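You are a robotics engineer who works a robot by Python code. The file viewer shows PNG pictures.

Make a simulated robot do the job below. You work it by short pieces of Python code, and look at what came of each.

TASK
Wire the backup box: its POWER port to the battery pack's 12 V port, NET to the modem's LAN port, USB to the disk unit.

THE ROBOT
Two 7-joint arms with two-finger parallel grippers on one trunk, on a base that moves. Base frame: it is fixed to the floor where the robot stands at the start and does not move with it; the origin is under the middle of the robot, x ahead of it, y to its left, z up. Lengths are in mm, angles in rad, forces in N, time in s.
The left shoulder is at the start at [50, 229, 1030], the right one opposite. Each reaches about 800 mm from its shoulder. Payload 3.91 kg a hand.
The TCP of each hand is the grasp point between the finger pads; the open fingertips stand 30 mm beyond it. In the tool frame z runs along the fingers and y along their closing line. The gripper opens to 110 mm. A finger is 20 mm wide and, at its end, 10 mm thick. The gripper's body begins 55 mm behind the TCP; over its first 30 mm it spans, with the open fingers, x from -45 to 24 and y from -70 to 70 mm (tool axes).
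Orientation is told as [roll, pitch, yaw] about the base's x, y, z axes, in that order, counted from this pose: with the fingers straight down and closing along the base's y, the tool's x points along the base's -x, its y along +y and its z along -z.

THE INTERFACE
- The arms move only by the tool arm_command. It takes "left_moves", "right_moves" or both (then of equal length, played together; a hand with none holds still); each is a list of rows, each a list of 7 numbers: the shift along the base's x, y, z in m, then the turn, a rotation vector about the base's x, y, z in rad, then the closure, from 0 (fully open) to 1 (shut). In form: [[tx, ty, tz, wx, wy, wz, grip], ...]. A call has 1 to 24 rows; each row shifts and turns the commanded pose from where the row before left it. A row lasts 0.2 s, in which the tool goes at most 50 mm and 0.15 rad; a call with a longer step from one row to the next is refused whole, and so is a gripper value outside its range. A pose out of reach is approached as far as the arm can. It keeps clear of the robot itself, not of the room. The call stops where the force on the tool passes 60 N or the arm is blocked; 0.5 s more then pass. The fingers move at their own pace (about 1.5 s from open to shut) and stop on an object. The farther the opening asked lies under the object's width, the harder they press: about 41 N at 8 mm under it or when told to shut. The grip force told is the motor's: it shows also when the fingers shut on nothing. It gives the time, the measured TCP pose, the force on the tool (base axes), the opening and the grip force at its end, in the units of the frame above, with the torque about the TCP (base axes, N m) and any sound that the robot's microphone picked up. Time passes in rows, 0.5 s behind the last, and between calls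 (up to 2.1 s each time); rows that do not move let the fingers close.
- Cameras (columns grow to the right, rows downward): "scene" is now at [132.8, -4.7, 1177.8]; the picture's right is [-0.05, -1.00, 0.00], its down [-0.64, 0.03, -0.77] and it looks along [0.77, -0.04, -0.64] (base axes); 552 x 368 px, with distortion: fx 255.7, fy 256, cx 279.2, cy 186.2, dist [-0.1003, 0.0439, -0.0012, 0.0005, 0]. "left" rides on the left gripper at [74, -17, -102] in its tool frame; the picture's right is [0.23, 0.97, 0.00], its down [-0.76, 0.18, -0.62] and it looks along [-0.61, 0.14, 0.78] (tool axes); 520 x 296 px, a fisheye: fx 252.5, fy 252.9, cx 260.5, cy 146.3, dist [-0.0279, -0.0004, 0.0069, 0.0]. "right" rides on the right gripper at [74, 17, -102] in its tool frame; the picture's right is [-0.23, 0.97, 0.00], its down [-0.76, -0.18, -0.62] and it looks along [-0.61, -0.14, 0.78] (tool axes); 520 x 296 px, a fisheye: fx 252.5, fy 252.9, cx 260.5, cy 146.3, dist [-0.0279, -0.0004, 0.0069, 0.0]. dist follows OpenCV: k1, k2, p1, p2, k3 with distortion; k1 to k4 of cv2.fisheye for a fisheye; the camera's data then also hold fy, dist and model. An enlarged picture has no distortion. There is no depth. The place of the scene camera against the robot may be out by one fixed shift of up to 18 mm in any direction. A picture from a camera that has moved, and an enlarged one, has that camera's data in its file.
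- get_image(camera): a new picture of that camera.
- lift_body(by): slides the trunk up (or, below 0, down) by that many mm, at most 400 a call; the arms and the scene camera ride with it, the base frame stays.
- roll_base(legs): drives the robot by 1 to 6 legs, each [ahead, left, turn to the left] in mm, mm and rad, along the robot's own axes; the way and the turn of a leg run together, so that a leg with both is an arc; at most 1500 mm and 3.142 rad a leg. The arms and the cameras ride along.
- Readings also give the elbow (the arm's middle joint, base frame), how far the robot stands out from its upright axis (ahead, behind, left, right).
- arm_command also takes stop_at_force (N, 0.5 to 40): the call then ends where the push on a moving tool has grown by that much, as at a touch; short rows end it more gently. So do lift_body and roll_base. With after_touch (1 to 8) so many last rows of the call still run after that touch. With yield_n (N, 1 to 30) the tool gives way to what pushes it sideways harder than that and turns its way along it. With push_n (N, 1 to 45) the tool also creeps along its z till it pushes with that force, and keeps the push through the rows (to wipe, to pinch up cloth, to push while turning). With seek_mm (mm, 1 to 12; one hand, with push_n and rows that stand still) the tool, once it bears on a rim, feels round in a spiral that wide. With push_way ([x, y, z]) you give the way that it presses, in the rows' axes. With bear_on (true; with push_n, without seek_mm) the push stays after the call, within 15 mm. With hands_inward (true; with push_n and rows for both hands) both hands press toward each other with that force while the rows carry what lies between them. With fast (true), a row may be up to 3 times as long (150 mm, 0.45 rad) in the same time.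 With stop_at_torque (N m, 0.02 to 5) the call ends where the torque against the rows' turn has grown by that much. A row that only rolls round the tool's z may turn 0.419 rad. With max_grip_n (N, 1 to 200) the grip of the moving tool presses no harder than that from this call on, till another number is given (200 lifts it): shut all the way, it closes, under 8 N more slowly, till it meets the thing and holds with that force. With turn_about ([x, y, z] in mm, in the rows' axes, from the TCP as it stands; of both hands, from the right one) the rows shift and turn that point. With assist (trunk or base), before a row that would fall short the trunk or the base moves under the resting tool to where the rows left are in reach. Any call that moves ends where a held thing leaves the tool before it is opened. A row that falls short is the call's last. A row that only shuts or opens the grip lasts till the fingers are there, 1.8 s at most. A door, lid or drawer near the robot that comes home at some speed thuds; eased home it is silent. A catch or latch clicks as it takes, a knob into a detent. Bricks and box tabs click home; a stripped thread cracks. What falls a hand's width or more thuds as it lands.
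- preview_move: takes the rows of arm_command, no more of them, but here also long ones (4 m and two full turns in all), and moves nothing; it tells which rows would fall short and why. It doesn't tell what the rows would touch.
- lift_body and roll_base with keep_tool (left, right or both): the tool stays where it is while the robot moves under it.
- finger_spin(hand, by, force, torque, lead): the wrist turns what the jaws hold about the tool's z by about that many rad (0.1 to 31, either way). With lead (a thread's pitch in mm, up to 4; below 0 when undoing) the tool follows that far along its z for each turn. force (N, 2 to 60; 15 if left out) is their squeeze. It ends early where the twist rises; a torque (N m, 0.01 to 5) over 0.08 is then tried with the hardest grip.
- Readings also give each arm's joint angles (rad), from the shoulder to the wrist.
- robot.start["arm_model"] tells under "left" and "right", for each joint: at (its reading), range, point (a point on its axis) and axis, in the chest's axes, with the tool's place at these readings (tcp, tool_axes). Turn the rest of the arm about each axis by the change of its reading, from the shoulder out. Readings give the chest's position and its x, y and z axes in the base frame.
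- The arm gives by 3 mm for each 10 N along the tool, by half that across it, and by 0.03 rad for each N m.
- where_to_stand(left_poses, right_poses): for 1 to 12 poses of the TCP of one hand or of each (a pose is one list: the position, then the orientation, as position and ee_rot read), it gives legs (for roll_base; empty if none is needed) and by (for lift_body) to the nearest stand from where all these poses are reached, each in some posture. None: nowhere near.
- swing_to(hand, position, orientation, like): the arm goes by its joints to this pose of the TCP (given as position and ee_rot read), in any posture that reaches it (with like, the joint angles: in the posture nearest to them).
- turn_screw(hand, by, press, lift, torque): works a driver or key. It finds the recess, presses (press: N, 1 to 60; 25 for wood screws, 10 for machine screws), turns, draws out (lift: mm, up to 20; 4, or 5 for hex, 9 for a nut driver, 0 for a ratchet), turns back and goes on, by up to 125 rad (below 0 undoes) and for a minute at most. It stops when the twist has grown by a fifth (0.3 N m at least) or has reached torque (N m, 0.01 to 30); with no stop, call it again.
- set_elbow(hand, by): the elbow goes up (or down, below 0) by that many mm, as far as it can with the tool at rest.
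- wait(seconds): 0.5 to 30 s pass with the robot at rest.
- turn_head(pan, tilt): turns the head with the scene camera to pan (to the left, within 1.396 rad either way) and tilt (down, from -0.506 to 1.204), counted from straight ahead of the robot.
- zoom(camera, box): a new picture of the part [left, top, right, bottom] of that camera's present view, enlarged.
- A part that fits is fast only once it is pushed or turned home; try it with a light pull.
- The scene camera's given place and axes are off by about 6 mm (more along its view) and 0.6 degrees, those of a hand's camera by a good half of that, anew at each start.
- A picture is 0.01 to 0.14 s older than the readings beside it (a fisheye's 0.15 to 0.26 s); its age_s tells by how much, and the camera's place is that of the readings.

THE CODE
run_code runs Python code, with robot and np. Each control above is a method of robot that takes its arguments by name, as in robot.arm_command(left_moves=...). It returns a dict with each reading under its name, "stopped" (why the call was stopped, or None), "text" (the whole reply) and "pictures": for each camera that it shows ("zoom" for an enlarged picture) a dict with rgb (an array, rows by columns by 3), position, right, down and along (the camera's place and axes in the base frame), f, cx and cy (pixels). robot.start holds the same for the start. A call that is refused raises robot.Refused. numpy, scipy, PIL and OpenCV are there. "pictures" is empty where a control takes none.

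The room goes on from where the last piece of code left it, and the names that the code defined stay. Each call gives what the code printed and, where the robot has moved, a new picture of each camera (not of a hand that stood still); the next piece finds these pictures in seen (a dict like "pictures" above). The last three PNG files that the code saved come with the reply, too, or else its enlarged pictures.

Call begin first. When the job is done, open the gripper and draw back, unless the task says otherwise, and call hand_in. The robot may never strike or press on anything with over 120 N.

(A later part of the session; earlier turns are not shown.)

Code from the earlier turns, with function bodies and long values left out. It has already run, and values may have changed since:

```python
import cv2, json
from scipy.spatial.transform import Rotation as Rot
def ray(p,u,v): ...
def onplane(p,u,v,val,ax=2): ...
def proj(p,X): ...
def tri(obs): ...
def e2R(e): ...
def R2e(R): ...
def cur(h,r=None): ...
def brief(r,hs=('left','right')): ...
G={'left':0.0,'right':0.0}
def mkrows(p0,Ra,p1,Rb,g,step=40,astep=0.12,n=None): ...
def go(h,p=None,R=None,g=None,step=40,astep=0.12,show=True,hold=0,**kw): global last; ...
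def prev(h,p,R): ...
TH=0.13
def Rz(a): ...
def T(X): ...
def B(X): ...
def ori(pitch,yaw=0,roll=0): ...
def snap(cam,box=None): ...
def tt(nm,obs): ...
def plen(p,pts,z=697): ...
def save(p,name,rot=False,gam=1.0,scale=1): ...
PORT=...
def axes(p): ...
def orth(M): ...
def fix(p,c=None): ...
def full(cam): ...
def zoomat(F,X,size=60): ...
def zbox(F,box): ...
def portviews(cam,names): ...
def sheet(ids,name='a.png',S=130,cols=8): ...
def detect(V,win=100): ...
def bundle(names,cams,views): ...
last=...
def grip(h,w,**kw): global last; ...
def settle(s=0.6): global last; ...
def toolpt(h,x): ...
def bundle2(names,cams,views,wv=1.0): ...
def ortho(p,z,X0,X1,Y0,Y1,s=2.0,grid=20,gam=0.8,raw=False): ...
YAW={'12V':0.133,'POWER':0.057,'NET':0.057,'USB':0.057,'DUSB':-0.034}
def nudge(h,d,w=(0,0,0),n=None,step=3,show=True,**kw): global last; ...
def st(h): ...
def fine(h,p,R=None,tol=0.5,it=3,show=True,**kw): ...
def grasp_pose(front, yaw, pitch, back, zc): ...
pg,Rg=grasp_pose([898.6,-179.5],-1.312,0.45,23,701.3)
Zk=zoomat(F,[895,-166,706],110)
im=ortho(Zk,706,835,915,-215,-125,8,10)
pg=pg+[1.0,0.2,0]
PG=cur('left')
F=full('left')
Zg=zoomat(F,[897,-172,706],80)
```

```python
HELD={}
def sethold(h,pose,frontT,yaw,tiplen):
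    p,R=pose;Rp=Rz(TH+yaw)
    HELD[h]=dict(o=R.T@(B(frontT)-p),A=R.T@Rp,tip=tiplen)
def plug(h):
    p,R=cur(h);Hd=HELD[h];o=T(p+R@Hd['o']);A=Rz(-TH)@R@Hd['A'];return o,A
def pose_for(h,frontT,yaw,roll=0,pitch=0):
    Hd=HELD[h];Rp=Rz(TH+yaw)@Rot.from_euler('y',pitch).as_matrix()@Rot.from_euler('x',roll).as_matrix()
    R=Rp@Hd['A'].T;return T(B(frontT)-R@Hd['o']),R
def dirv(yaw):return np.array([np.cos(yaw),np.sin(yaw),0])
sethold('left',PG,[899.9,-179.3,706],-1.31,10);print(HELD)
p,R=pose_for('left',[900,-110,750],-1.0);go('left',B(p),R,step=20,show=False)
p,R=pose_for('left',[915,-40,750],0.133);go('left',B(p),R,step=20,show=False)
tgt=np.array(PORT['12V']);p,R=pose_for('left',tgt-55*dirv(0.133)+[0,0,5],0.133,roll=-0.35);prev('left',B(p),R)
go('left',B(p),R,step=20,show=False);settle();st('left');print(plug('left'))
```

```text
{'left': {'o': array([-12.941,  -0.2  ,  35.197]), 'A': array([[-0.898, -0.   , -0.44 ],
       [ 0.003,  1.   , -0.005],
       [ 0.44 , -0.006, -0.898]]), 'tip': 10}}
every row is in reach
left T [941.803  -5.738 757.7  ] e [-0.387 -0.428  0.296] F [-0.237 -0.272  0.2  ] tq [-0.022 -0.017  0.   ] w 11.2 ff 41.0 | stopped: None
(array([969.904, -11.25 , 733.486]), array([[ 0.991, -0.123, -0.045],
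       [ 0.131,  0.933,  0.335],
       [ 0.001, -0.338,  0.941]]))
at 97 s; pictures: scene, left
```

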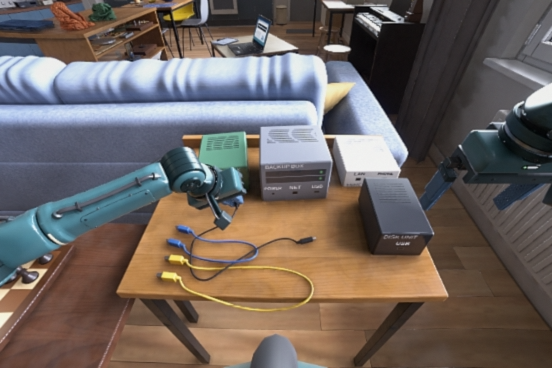

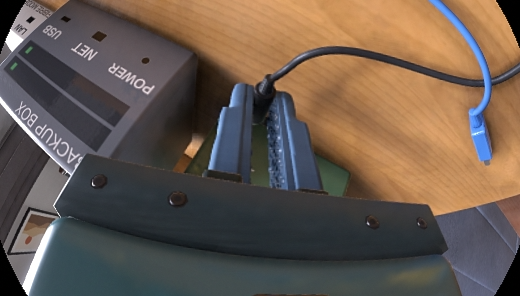

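```python
go('right',B([830,-230,900]),ori(-0.6,0.6),show=False)
go('right',B([865,-160,790]),ori(-0.75,0.8),show=False);settle();st('right')
def draw(z,pts,gam=0.6,col=(255,0,0)):
    im=(255*(z['rgb']/255.)**gam).astype(np.uint8).copy()
    for X in pts: cv2.drawMarker(im,tuple(np.round(proj(fix(z),B(X))).astype(int).tolist()),col,cv2.MARKER_CROSS,10,1)
    return im
def plugpts(h):
    o,A=plug(h);return [o,o+A[:,0]*HELD[h]['tip']]
FR=full('right');FL=full('left')
Zr=zoomat(FR,[1000,-6,731],80);Zl=zoomat(FL,[1000,-6,731],80)
pts=plugpts('left')+[PORT['12V']]
save(np.hstack([draw(Zl,pts),draw(Zr,pts)]),'a.png')
```

```text
right T [ 864.68  -159.034  786.2  ] e [-0.011 -0.751  0.803] F [ 0.133 -0.522  0.8  ] tq [-0.006  0.031  0.02 ] w 110.0 ff 0.1 | stopped: None
at 101 s; pictures: scene, right, a.png
```

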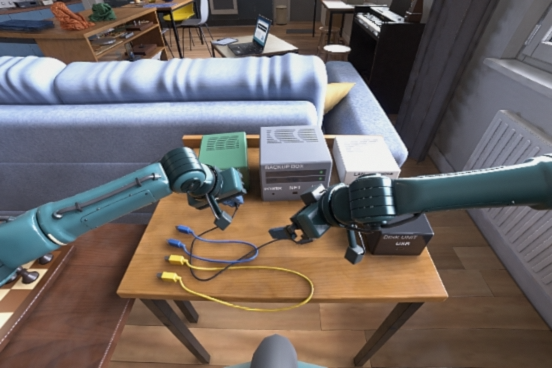

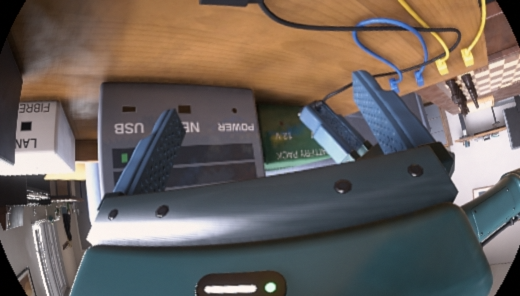

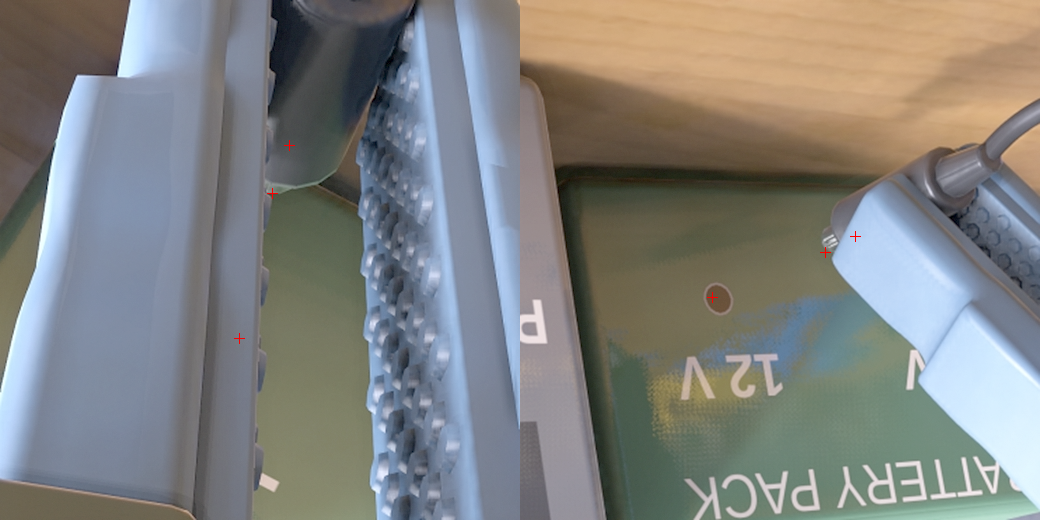

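```python
def warp_to(z,ref):
    # re-aim zoom z to the view of zoom 'ref' (same camera, camera-fixed)
    Ka=np.array([[z['f'],0,z['cx']],[0,z['f'],z['cy']],[0,0,1]]);Kb=np.array([[ref['f'],0,ref['cx']],[0,ref['f'],ref['cy']],[0,0,1]])
    Hm=Kb@(ref['Rc'].T@axes(ref)).T@(z['Rc'].T@axes(z))@np.linalg.inv(Ka)
    return cv2.warpPerspective(z['rgb'],Hm,ref['rgb'].shape[1::-1])
Zl2=zoomat(FL,plug('left')[0]-8*dirv(0.133),80)
save(np.hstack([Zg['rgb'][::-1,::-1],warp_to(Zl2,Zg)[::-1,::-1]]),'a.png',gam=0.6)
Zr2=zoomat(FR,plug('left')[0]-10*dirv(0.133),50);o,A=plug('left')
save(draw(Zr2,[o,o+10*A[:,0],o-28*A[:,0],o-38*A[:,0]]),'b.png',rot=True)
```

```text
at 101 s; pictures: a.png, b.png
```

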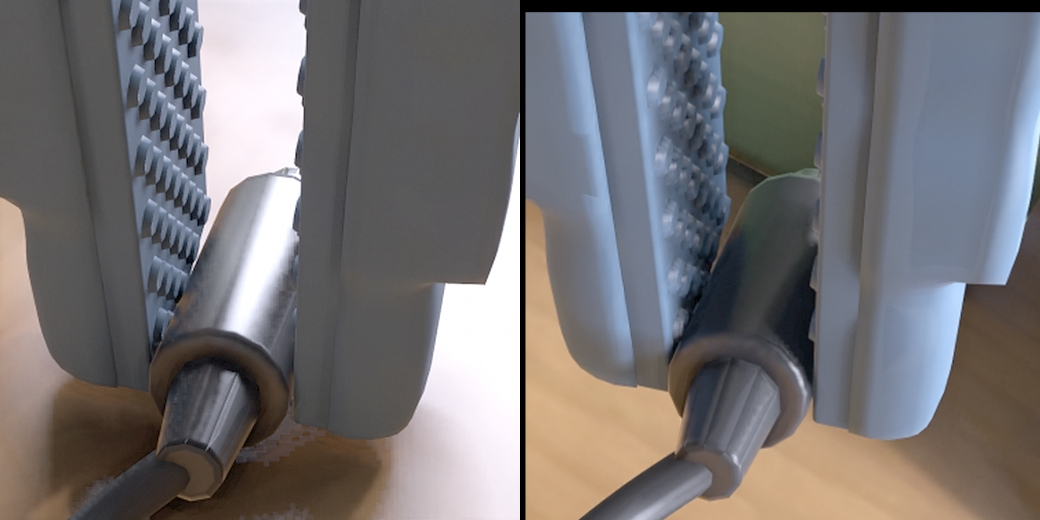

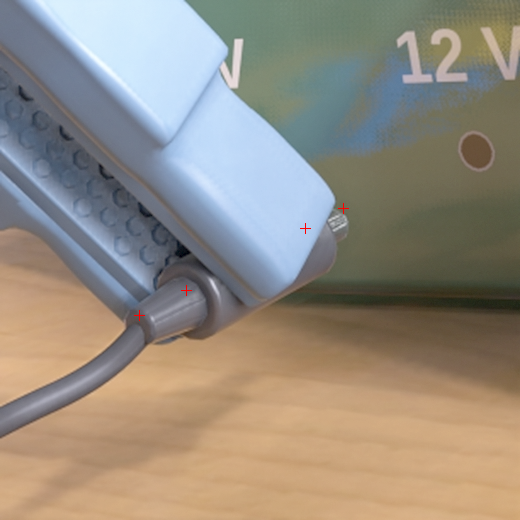

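```python
tgt=np.array([1023.3,-3.3,730.3])
p,R=pose_for('left',tgt-30*dirv(0.133),0.133,roll=-0.35);go('left',B(p),R,step=10,show=False)
p,R=pose_for('left',tgt-15*dirv(0.133),0.133,roll=-0.35);fine('left',p,R,step=3,stop_at_force=3);settle()
print(plug('left'))
FR=full('right');Zr=zoomat(FR,tgt-[10,0,0],42)
o,A=plug('left')
save(draw(Zr,[o+10*A[:,0],tgt]),'a.png',rot=True,scale=1.6)
Zr3=zoomat(FR,[990,-50,790],120);save(Zr3,'b.png',rot=True)
```

```text
left T [980.314   0.321 754.3  ] e [-0.389 -0.427  0.301] F [ 0.099 -0.013  0.3  ] tq [ 0.006 -0.031 -0.03 ] w 11.2 ff 41.1 | stopped: None
(array([1008.44 ,   -5.024,  729.885]), array([[ 0.991, -0.127, -0.046],
       [ 0.135,  0.932,  0.337],
       [ 0.   , -0.34 ,  0.94 ]]))
at 105 s; pictures: scene, left, a.png, b.png
```

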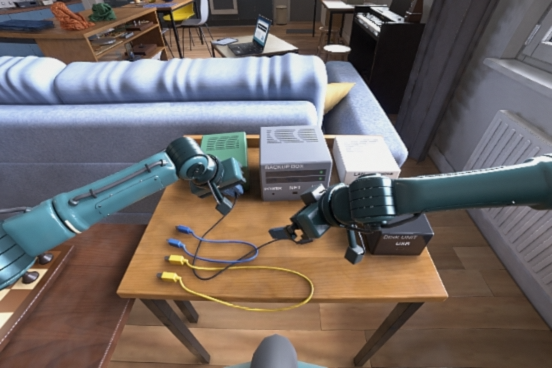

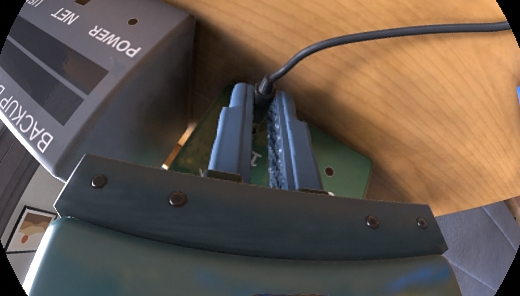

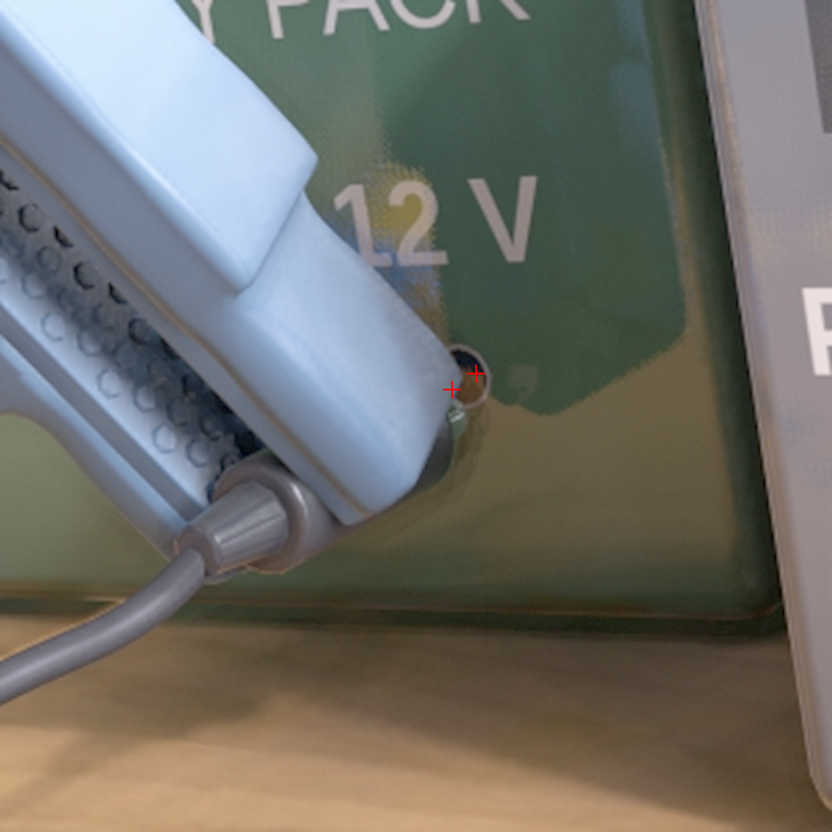

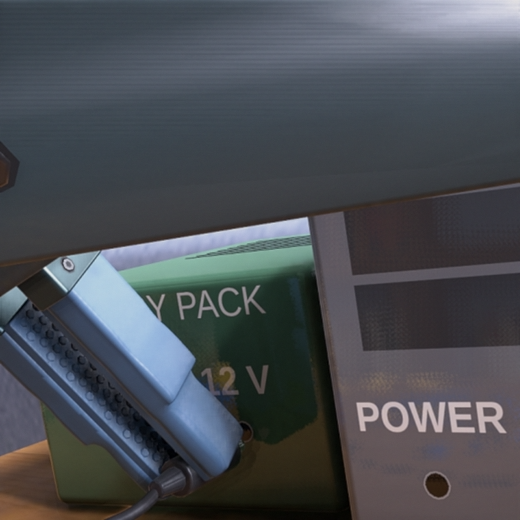

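```python
save(draw(Zr,[o+10*A[:,0],tgt,o-38*A[:,0],o-28*A[:,0]],gam=0.5),'a.png',rot=True,scale=2)
print(Zr['f'],T(Zr['position']),T(Zr['right']),T(Zr['down']))
```

```text
1939.9 [ 767.006 -235.013  808.6  ] [-0.581  0.8    0.148] [ 0.214 -0.025  0.976]
at 105 s; pictures: a.png
```

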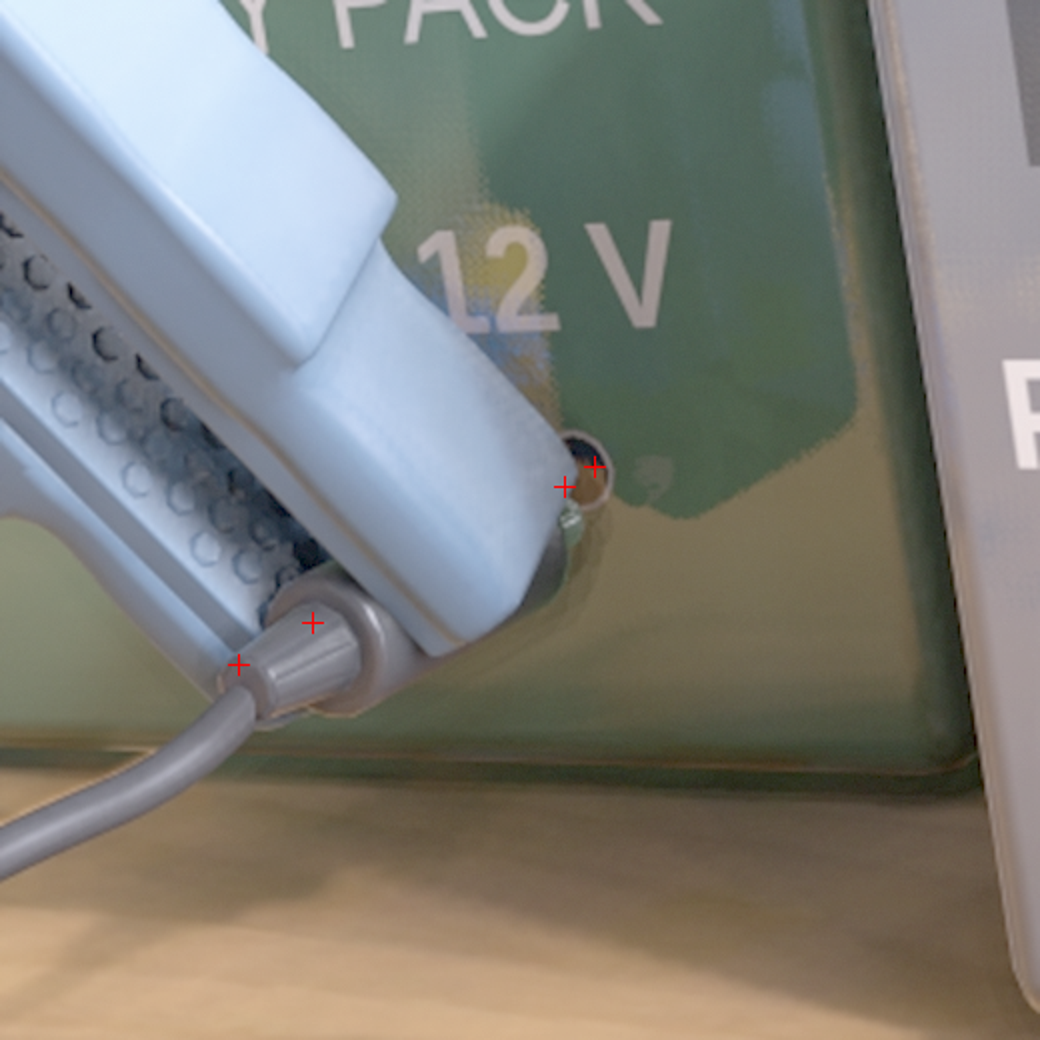

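```python
tgt2=tgt+[0,0.9,2.3]
p,R=pose_for('left',tgt2-14*dirv(0.133),0.133,roll=-0.35);fine('left',p,R,step=3,tol=0.4)
nudge('left',10*dirv(0.133),step=1,stop_at_force=4);print(plug('left')[0])
settle();st('left')
FR=full('right');Zr=zoomat(FR,tgt-[10,0,0],42);o,A=plug('left')
save(draw(Zr,[o+10*A[:,0],tgt,o-38*A[:,0]],gam=0.5),'a.png',rot=True,scale=1.5)
```

```text
left T [980.641   1.286 757.1  ] e [-0.401 -0.424  0.306] F [-0.13  -0.992 -0.1  ] tq [-0.037  0.025  0.02 ] w 11.2 ff 40.5 | stopped: None
left T [984.186   2.941 756.2  ] e [-0.399 -0.424  0.306] F [-0.004  1.513  0.8  ] tq [ 0.006 -0.031  0.01 ] w 11.2 ff 40.8 | stopped: stopped in row 7 (left hand): the force on the tool changed by as much as was asked; the commanded pose now lies on the row's line, as far along as the tool got
  > stopped in row 7 (left hand): the force on the tool changed by as much as was asked; the commanded pose now lies on the row's line, as far along as the tool got
[1012.3     -2.71   732.035]
left T [984.173   2.842 756.   ] e [-0.398 -0.427  0.306] F [-0.982  1.742  2.   ] tq [ 0.074 -0.05   0.1  ] w 11.2 ff 41.0 | stopped: None
at 110 s; pictures: scene, left, a.png
```

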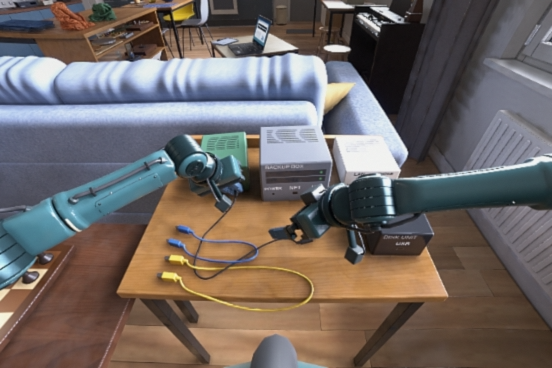

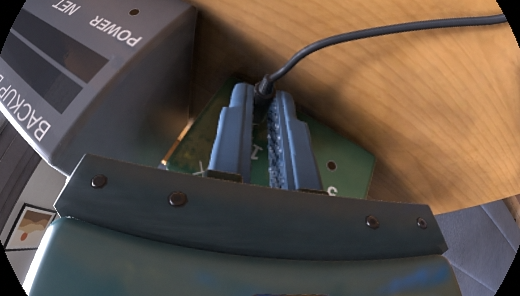

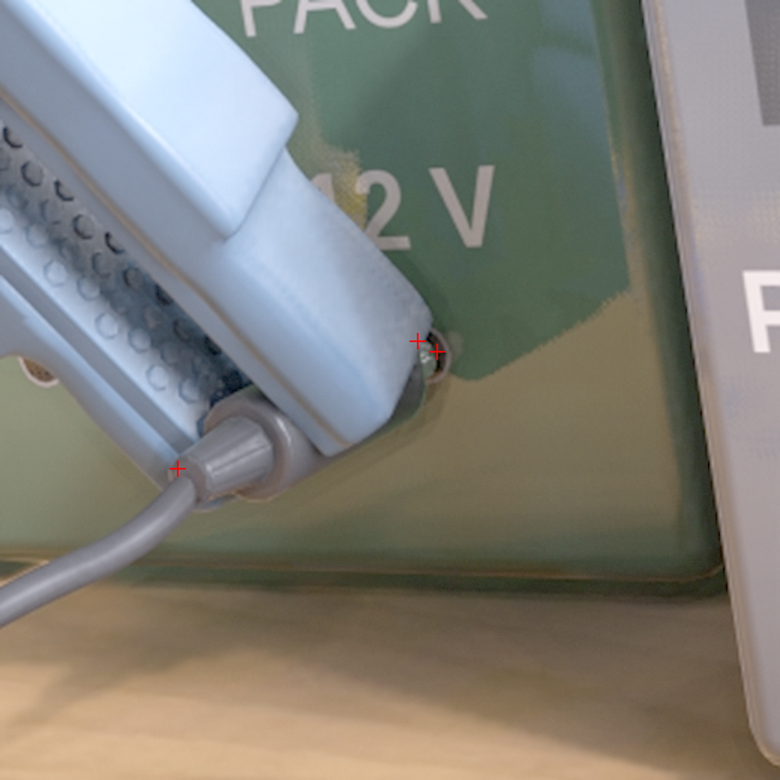

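```python
def seek(h,yaw,n=10,mm=3,rows=4):
    global last
    last=robot.arm_command(**{h+'_moves':[[0]*6+[G[h]]]*rows},push_n=n,seek_mm=mm,push_way=[float(x) for x in B(dirv(yaw))]);st(h);print('front',plug(h)[0])
nudge('left',[0,0.5,0.6],show=False)
seek('left',0.133,10,3)
FR=full('right');Zr=zoomat(FR,tgt-[10,0,0],42);o,A=plug('left')
save(draw(Zr,[o+10*A[:,0],tgt,o-38*A[:,0]],gam=0.5),'a.png',rot=True,scale=1.5)
```

```text
left T [993.373   2.244 758.1  ] e [-0.373 -0.361  0.272] F [-0.603  0.785  0.3  ] tq [ 0.019 -0.013 -0.02 ] w 11.2 ff 41.1 | stopped: stopped in row 4 (left hand): it sank and bears again, or is held from two sides; the commanded pose is now the measured one
  > the left tool went since the first touch: [6.6, 0.2, 1.0]
  > stopped in row 4 (left hand): it sank and bears again, or is held from two sides; the commanded pose is now the measured one
front [1019.657   -3.934  732.075]
at 122 s; pictures: scene, left, a.png
```

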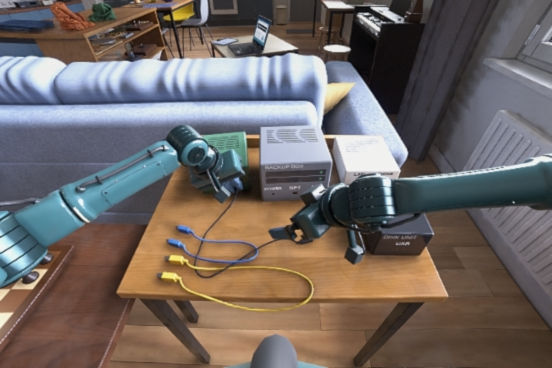

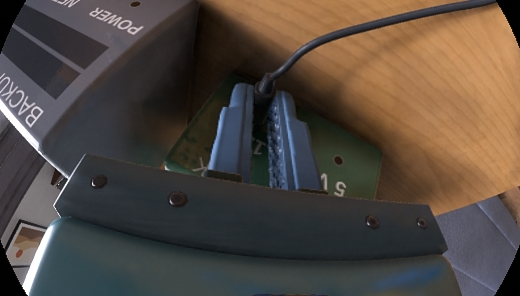

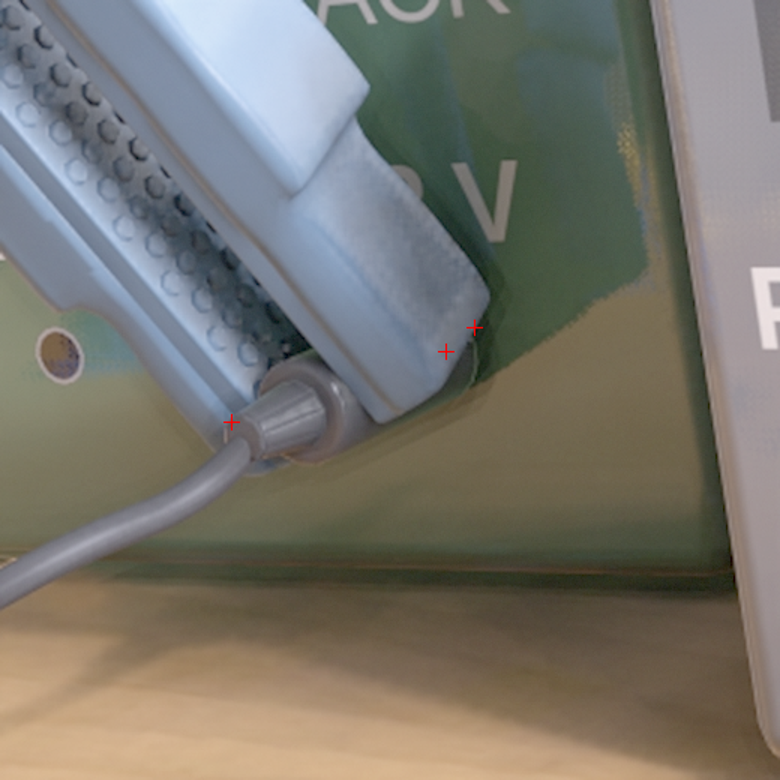

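```python
def onface(z,u,v,name):
    o,d=ray(fix(z),u,v);o=T(o);d=T(d);n=dirv(YAW[name]);return o+d*((np.array(PORT[name])-o)@n)/(d@n)
YAW['5V']=0.133
for Zx,nm in((Zr,'now'),):
    V=dict(z=zoomat(FR,PORT['5V'],42),name='5V');detect(V,60);print(V['uv'],onface(V['z'],*V['uv'],'5V') if V['uv'] is not None else None,PORT['5V'])
FL=full('left');V=dict(z=zoomat(FL,PORT['5V'],80),name='5V');detect(V,100);print(V['uv'],onface(V['z'],*V['uv'],'5V'))
FS=full('scene');Zs=zoomat(FS,[1020,0,740],70);save(Zs,'a.png',gam=0.7)
Zl=zoomat(FL,plug('left')[0]-8*dirv(0.133),80);save(np.hstack([Zg['rgb'][::-1,::-1],warp_to(Zl,Zg)[::-1,::-1]]),'b.png',gam=0.6)
print(plug('left'))
```

```text
[255.323 270.342] [1015.078   56.888  730.008] [np.float64(1015.0731145339311), np.float64(56.926018601011386), np.float64(729.3562431348773)]
[228.971 244.416] [1015.34    54.93   728.705]
(array([1019.657,   -3.934,  732.075]), array([[ 0.991, -0.129,  0.025],
       [ 0.112,  0.933,  0.341],
       [-0.067, -0.336,  0.94 ]]))
at 122 s; pictures: a.png, b.png
```

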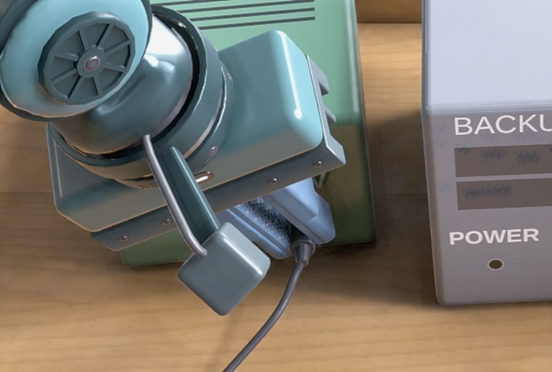

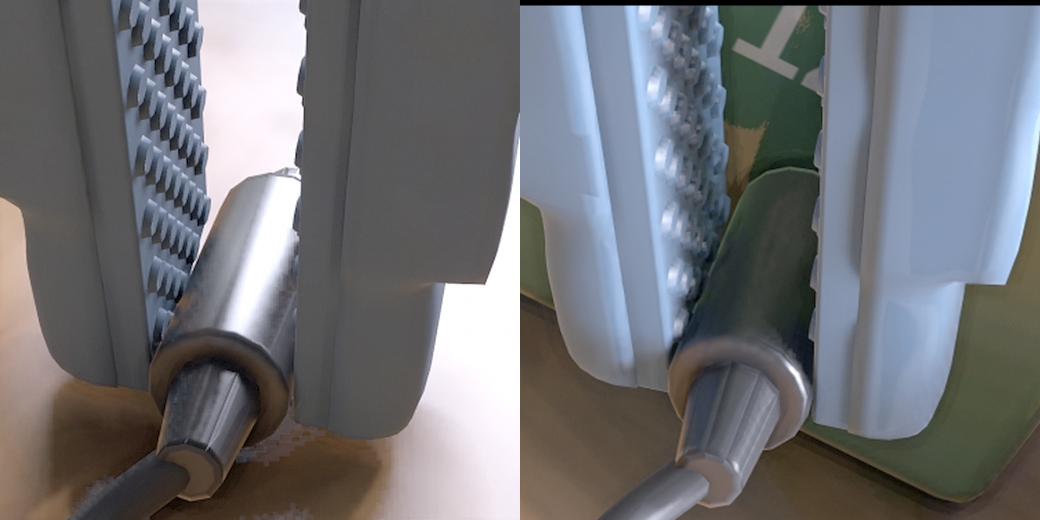

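```python
def level(h,yaw,roll=0,pitch=0,**kw):
    o,A=plug(h);p,R=pose_for(h,o,yaw,roll,pitch);go(h,B(p),R,step=1.5,astep=0.015,hold=2,show=False,**kw);st(h);o,A=plug(h);print('front',o,'axis',A[:,0])
level('left',0.133,-0.35)
for k in range(4):
    nudge('left',1.5*dirv(0.133),step=0.75,stop_at_force=14);o,A=plug('left');print('front',o,'axis',A[:,0])
    if last['stopped']:break
```

```text
left T [993.032   1.179 755.6  ] e [-0.389 -0.423  0.3  ] F [ 0.721  2.427 -0.8  ] tq [0.042 0.015 0.11 ] w 11.2 ff 41.0 | stopped: None
front [1021.047   -4.321  731.285] axis [ 0.991  0.134 -0.004]
left T [993.058   1.377 755.7  ] e [-0.389 -0.422  0.299] F [-3.1    0.204  0.4  ] tq [0.044 0.025 0.   ] w 11.2 ff 41.1 | stopped: None
front [1021.044   -4.158  731.359] axis [ 0.991  0.133 -0.005]
left T [992.985   1.589 755.6  ] e [-0.39  -0.423  0.293] F [-7.666 -0.006  0.8  ] tq [ 0.016  0.119 -0.02 ] w 11.2 ff 40.7 | stopped: None
front [1020.965   -4.14   731.297] axis [ 0.992  0.127 -0.004]
left T [993.183   1.563 755.6  ] e [-0.39  -0.421  0.293] F [-8.735 -0.472  0.6  ] tq [-0.015  0.194 -0.03 ] w 11.2 ff 40.9 | stopped: None
front [1021.116   -4.18   731.247] axis [ 0.992  0.127 -0.006]
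left T [995.844   2.627 755.2  ] e [-0.39  -0.423  0.293] F [-9.485  0.736  2.7  ] tq [-0.01   0.153 -0.08 ] w 11.2 ff 41.3 | stopped: None
  > heard: snap
front [1023.823   -3.102  730.897] axis [ 0.992  0.127 -0.004]
at 127 s; pictures: scene, left
```

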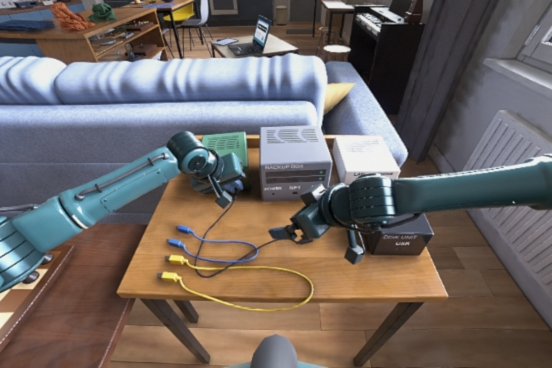

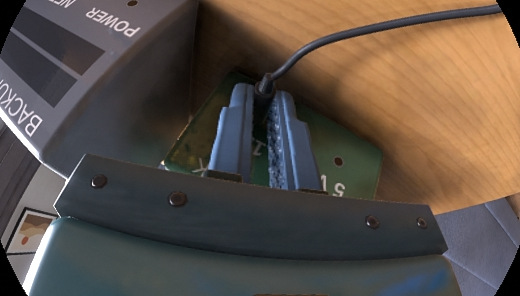

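```python
def axial(h,yaw,d,lim,step=0.75):
    nudge(h,d*dirv(yaw),step=step,stop_at_force=lim,show=False);o,A=plug(h)
    snd=[l for l in last['text'].split('\n') if 'heard' in l]
    print('front',o,'axis',A[:,0],'F',Rz(-yaw)@T(last[h+'_force']),snd,last['stopped'] and 'STOP')
axial('left',0.133,1.0,8)
for k in range(7):
    axial('left',0.133,-1.2,30)
    if (Rz(-0.133)@T(last['left_force']))[0]>1.8:break
```

```text
front [1023.42    -3.902  731.772] axis [ 0.991  0.131 -0.007] F [-11.606   3.435   3.8  ] [] None
front [1023.379   -3.888  731.722] axis [ 0.991  0.132 -0.009] F [-6.744  2.644  0.4  ] [] None
front [1023.37    -3.968  731.747] axis [ 0.992  0.129 -0.005] F [-4.795  1.809  1.4  ] [] None
front [1023.343   -3.923  731.722] axis [ 0.991  0.131 -0.003] F [-3.32   1.515  0.5  ] [] None
front [1023.363   -3.889  731.748] axis [0.991 0.134 0.002] F [-0.308  0.394  2.3  ] [] None
front [1023.311   -4.016  731.736] axis [0.991 0.131 0.005] F [ 2.826 -0.657  1.8  ] [] None
at 131 s; pictures: scene
```

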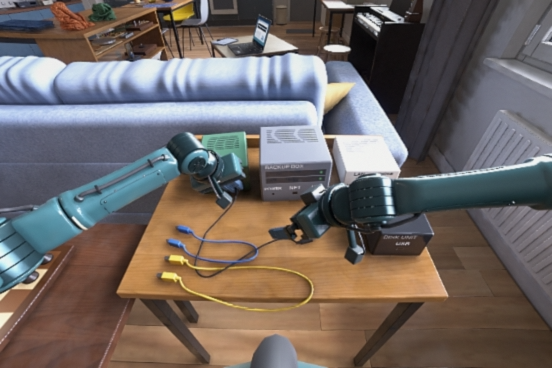

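```python
axial('left',0.133,1.8,8)
grip('left',30);st('left')
p,R=cur('left');nudge('left',T(-R[:,2]*35),step=5,stop_at_force=5)
FR=full('right');Zr=zoomat(FR,tgt-[15,0,0],42);save(Zr,'a.png',rot=True,gam=0.6)
go('left',B([900,40,850]),ori(-0.1,0),show=False)
go('right',B([830,-230,880]),ori(-0.5,0.5),show=False)
go('right',B([790,-380,920]),ori(-0.2,0),show=False)
go('left',B([850,40,880]),ori(0.2,0),g=0,show=False,hold=3);settle()
FL=full('left');Zt=zbox(FL,[130,0,390,170]);save(ortho(Zt,705,730,1040,-200,170,2.5,20),'b.png')
```

```text
front [1023.311   -4.016  731.736] axis [0.991 0.131 0.005] F [0.022 1.237 3.2  ] [] None
left T [994.765   0.549 755.1  ] e [-0.388 -0.423  0.299] F [-0.793  0.104  0.   ] tq [ 0.02  -0.003  0.01 ] w 30.1 ff 0.0 | stopped: None
left T [978.734  10.612 785.4  ] e [-0.388 -0.423  0.299] F [ 0.948 -1.233 -0.6  ] tq [-0.027  0.024 -0.02 ] w 30.1 ff 0.1 | stopped: None
at 141 s; pictures: scene, right, left, a.png, b.png
```

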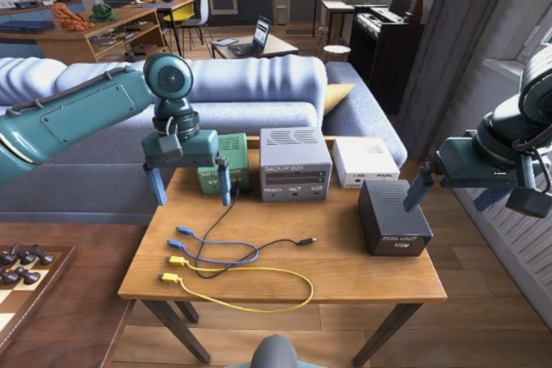

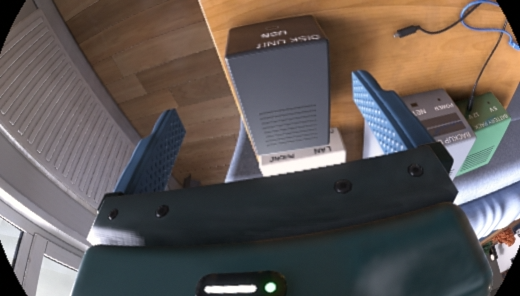

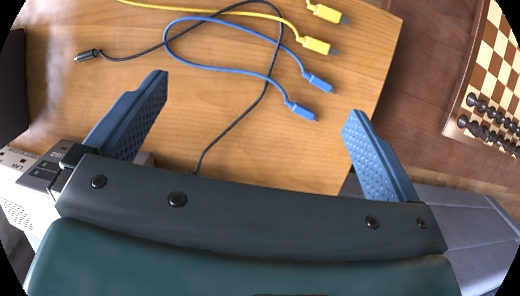

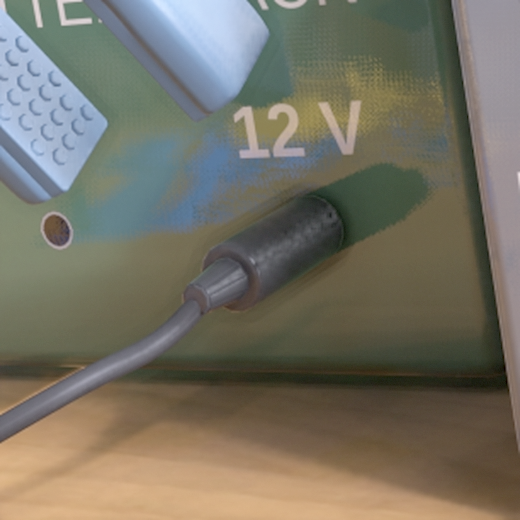

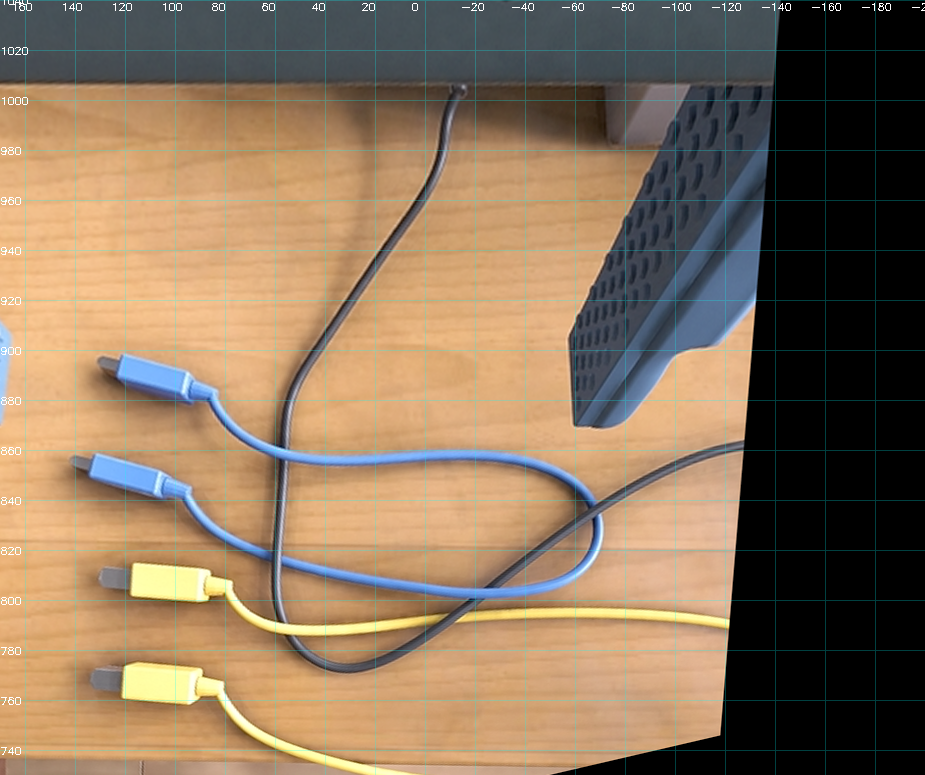

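```python
G['left']=1-30/110
p=B([888,105,790]);R=ori(0.0,1.27);prev('left',p,R)
go('left',p,R,show=False,hold=2);settle();st('left');brief(last,('left',))
FL=full('left');Zb2=zoomat(FL,[875,108,710],110)
save(ortho(Zb2,718,835,915,65,155,8,10),'a.png')
```

```text
every row is in reach
left T [887.931 103.669 789.3  ] e [ 0.005 -0.002  1.264] F [-0.509 -0.034  0.2  ] tq [ 0.007 -0.021  0.02 ] w 30.1 ff 0.1 | stopped: None
t 143.8 stopped: None
  left [867.  217.9 789.3] [ 0.005 -0.002  1.394] F [-0.5 -0.1  0.2] T [ 0.01 -0.02  0.02] w 30.1 ff 0.1
     q [ 1.363  0.796 -1.443  1.662  1.426 -1.569  2.121] elbow [625.5 402.9 984.3]
at 144 s; pictures: scene, left, a.png
```

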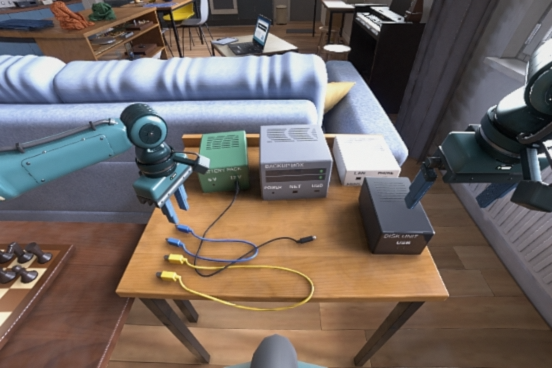

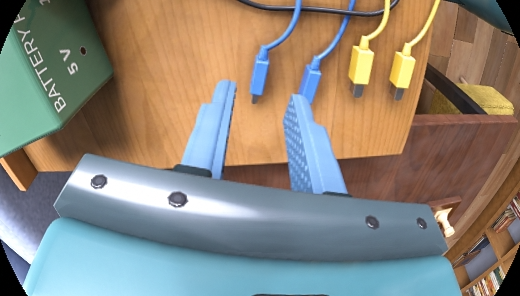

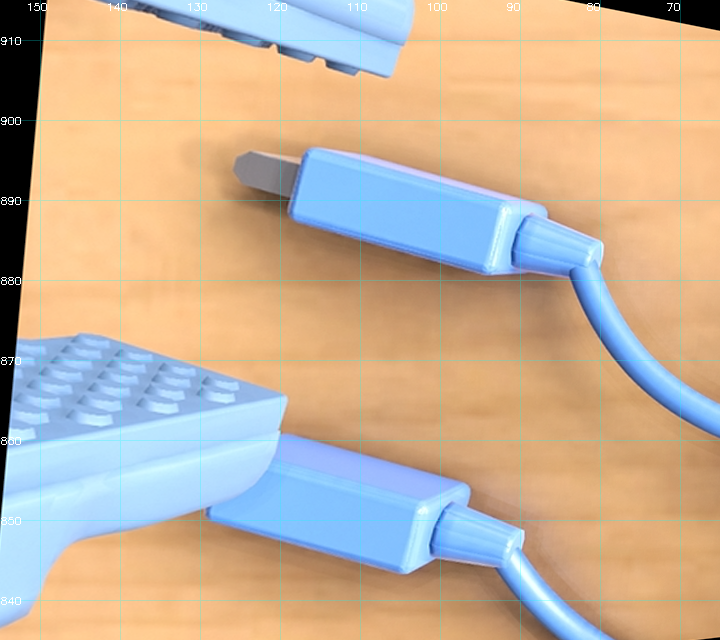

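```python
Rg=ori(0,1.294);pg=np.array([888.8,105.3,738.5])
fine('left',pg+[0,0,15],Rg,it=2,step=10)
fine('left',pg,Rg,it=2,step=3,stop_at_force=4)
grip('left',0);settle();st('left')
PG=cur('left');p=T(PG[0]);sethold('left',PG,[p[0],p[1],708.7],1.294,0)   # origin: body centre
nudge('left',[0,0,35],step=7,stop_at_force=5)
FL=full('left');save(zoomat(FL,plug('left')[0],80),'a.png',rot=True)
p,R=pose_for('left',[900,-225,715],-0.3,roll=-0.75);prev('left',B(p),R)
```

```text
left T [888.48 106.32 754.  ] e [ 0.    -0.004  1.294] F [ 0.556 -0.375  0.   ] tq [ 0.027 -0.024 -0.01 ] w 30.1 ff 0.0 | stopped: None
left T [888.152 105.354 738.7  ] e [-0.003  0.004  1.302] F [-0.099  0.013  0.   ] tq [ 0.01  -0.001 -0.01 ] w 30.1 ff 0.1 | stopped: None
left T [888.251 105.341 738.6  ] e [-0.004  0.005  1.295] F [0.772 0.504 0.6  ] tq [ 0.    0.   -0.01] w 8.8 ff 41.3 | stopped: None
left T [887.729 105.208 773.4  ] e [-0.004  0.006  1.296] F [-0.707 -0.008 -0.5  ] tq [ 0.01  -0.001  0.02 ] w 8.8 ff 40.6 | stopped: None
every row is in reach
at 151 s; pictures: scene, left, a.png
```

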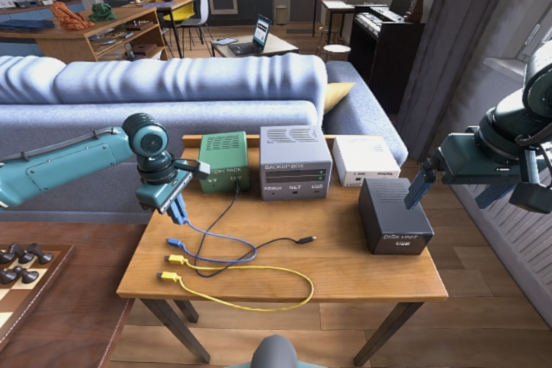

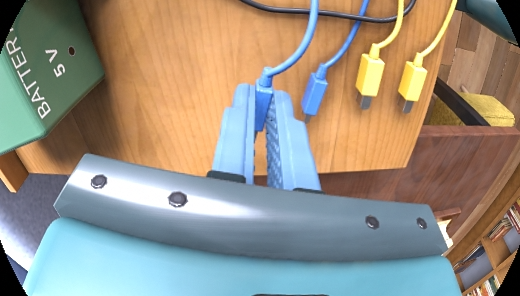

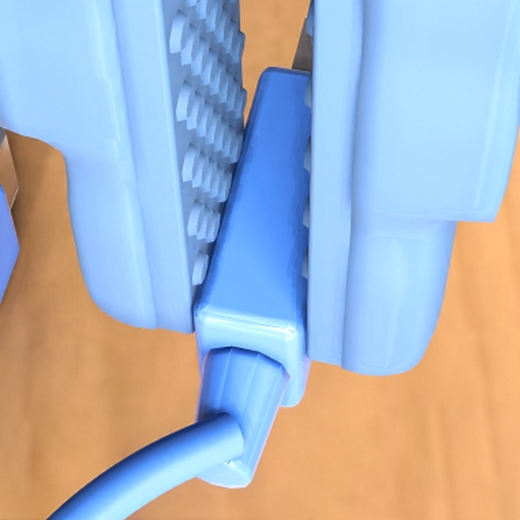

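```python
def carry(h,pts,step=15,**kw):
    for q in pts:
        p,R=pose_for(h,*q);go(h,B(p),R,step=step,astep=0.1,show=False,**kw)
        print(plug(h)[0],'F',T(last[h+'_force']),last['stopped'],[l for l in last['text'].split('\n') if 'heard' in l])
        if last['stopped']:break
carry('left',[([920,45,765],0.9),([935,-50,765],0.4),([925,-150,765],0.0),([900,-215,755],-0.3)])
```

```text
[920.381  44.072 763.3  ] F [ 0.112  0.086 -0.1  ] None []
[934.368 -47.143 765.901] F [-0.603  0.785 -0.2  ] None []
[ 926.982 -149.796  766.9  ] F [-0.358  0.349  0.1  ] None []
[ 898.    -215.753  753.5  ] F [ 0.323  0.159 -0.4  ] None []
at 158 s; pictures: scene, left
```

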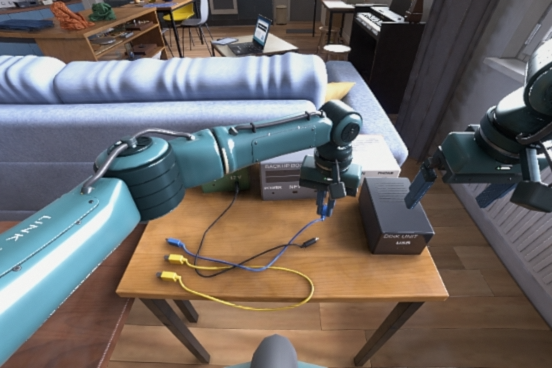

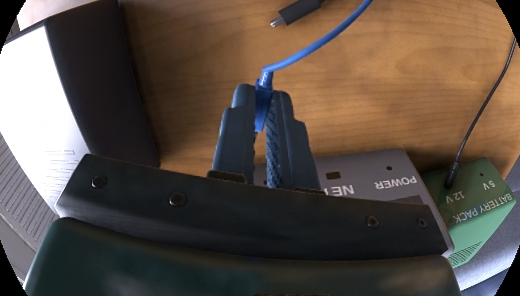

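```python
FS=full('scene');save(zoomat(FS,[830,-90,705],160),'a.png')
carry('left',[([900,-215,745],-0.3,-0.75),([900,-215,722],-0.3,-0.75)])
nudge('left',[0,0,-20],step=1.5,stop_at_force=3);print(plug('left')[0])
FR=full('right');z=zoomat(FR,plug('left')[0],90);save(z,'b.png',rot=True)
```

```text
[ 901.21  -215.613  745.502] F [ 0.582 -0.177 -0.3  ] None []
[ 897.637 -213.633  719.502] F [ 0.642 -0.487  0.4  ] None []
left T [ 906.886 -194.908  730.9  ] e [-0.753  0.004 -0.303] F [0.72  0.108 0.3  ] tq [0. 0. 0.] w 8.8 ff 41.0 | stopped: stopped in row 11 (left hand): the force on the tool changed by as much as was asked; the commanded pose now lies on the row's line, as far along as the tool got
  > stopped in row 11 (left hand): the force on the tool changed by as much as was asked; the commanded pose now lies on the row's line, as far along as the tool got
[ 900.87  -214.358  709.002]
at 163 s; pictures: scene, left, a.png, b.png
```

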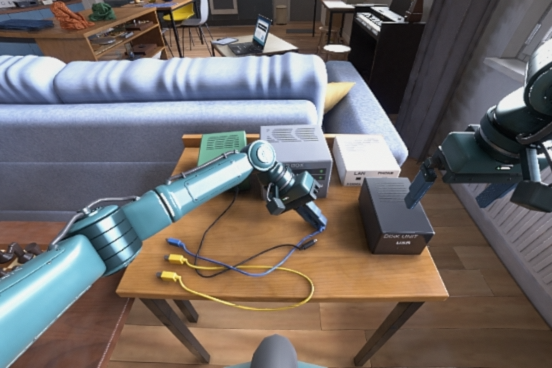

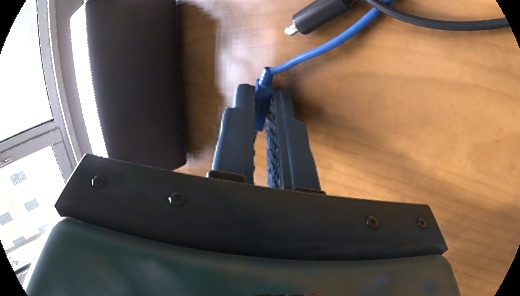

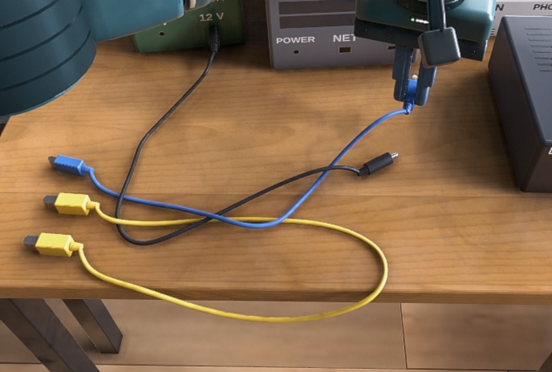

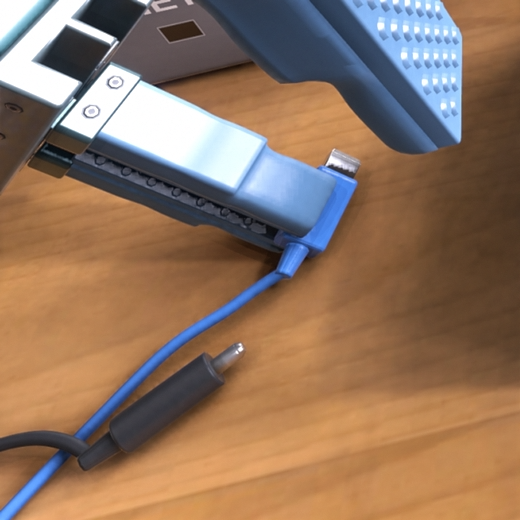

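```python
carry('left',[([900,-214,725],-0.3,-0.75),([900,-210,725],-0.2,0),([945,-180,722],0.0,0,-0.3),([955,-225,722],0.0,0,-0.4)])
FS=full('scene');save(zoomat(FS,[850,-90,705],170),'a.png')
FR=full('right');z=zoomat(FR,[870,-170,705],110);save(z,'b.png',rot=True)
```

```text
[ 898.581 -213.662  726.102] F [ 0.707  0.008 -0.1  ] None []
[ 899.965 -211.625  726.901] F [ 0.509  0.034 -0.2  ] None []
[ 945.601 -179.253  721.1  ] F [0.436 0.246 0.5  ] None []
[ 955.739 -224.378  721.526] F [ 0.159 -0.323 -0.9  ] None []
at 169 s; pictures: scene, left, a.png, b.png
```

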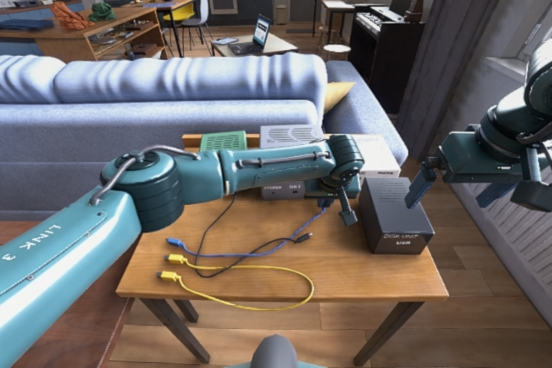

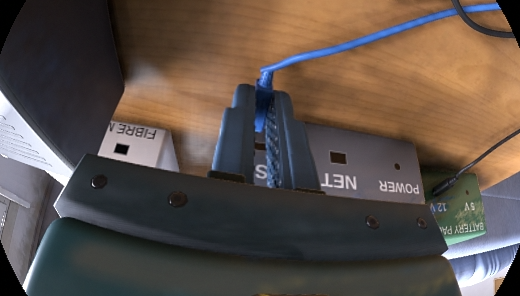

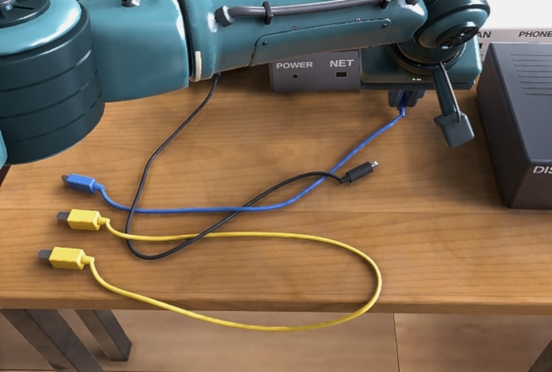

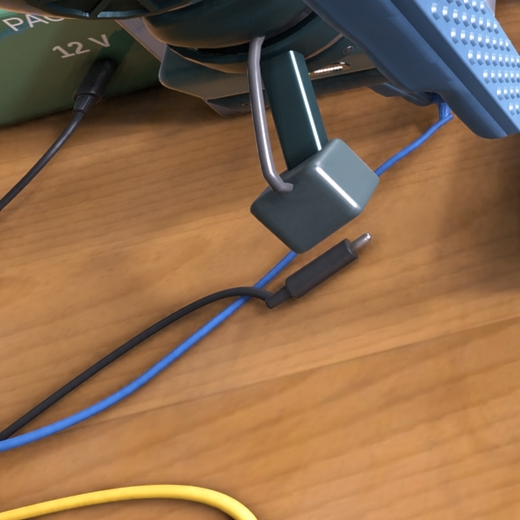

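```python
carry('left',[([955,-140,722],0.0,0,-0.4),([945,-110,722],0.0,0,-0.4),([925,-175,722],-0.4,0,0)],step=10)
FS=full('scene');save(zoomat(FS,[850,-90,705],170),'a.png')
FR=full('right');z=zoomat(FR,[870,-170,705],110);save(z,'b.png',rot=True)
```

```text
[ 952.304 -141.32   722.737] F [0.323 0.159 0.6  ] None []
[ 948.119 -110.771  719.972] F [ 0.177  0.582 -0.2  ] None []
[ 924.009 -173.309  722.   ] F [ 0.634  0.22  -0.9  ] None []
at 174 s; pictures: scene, left, a.png, b.png
```

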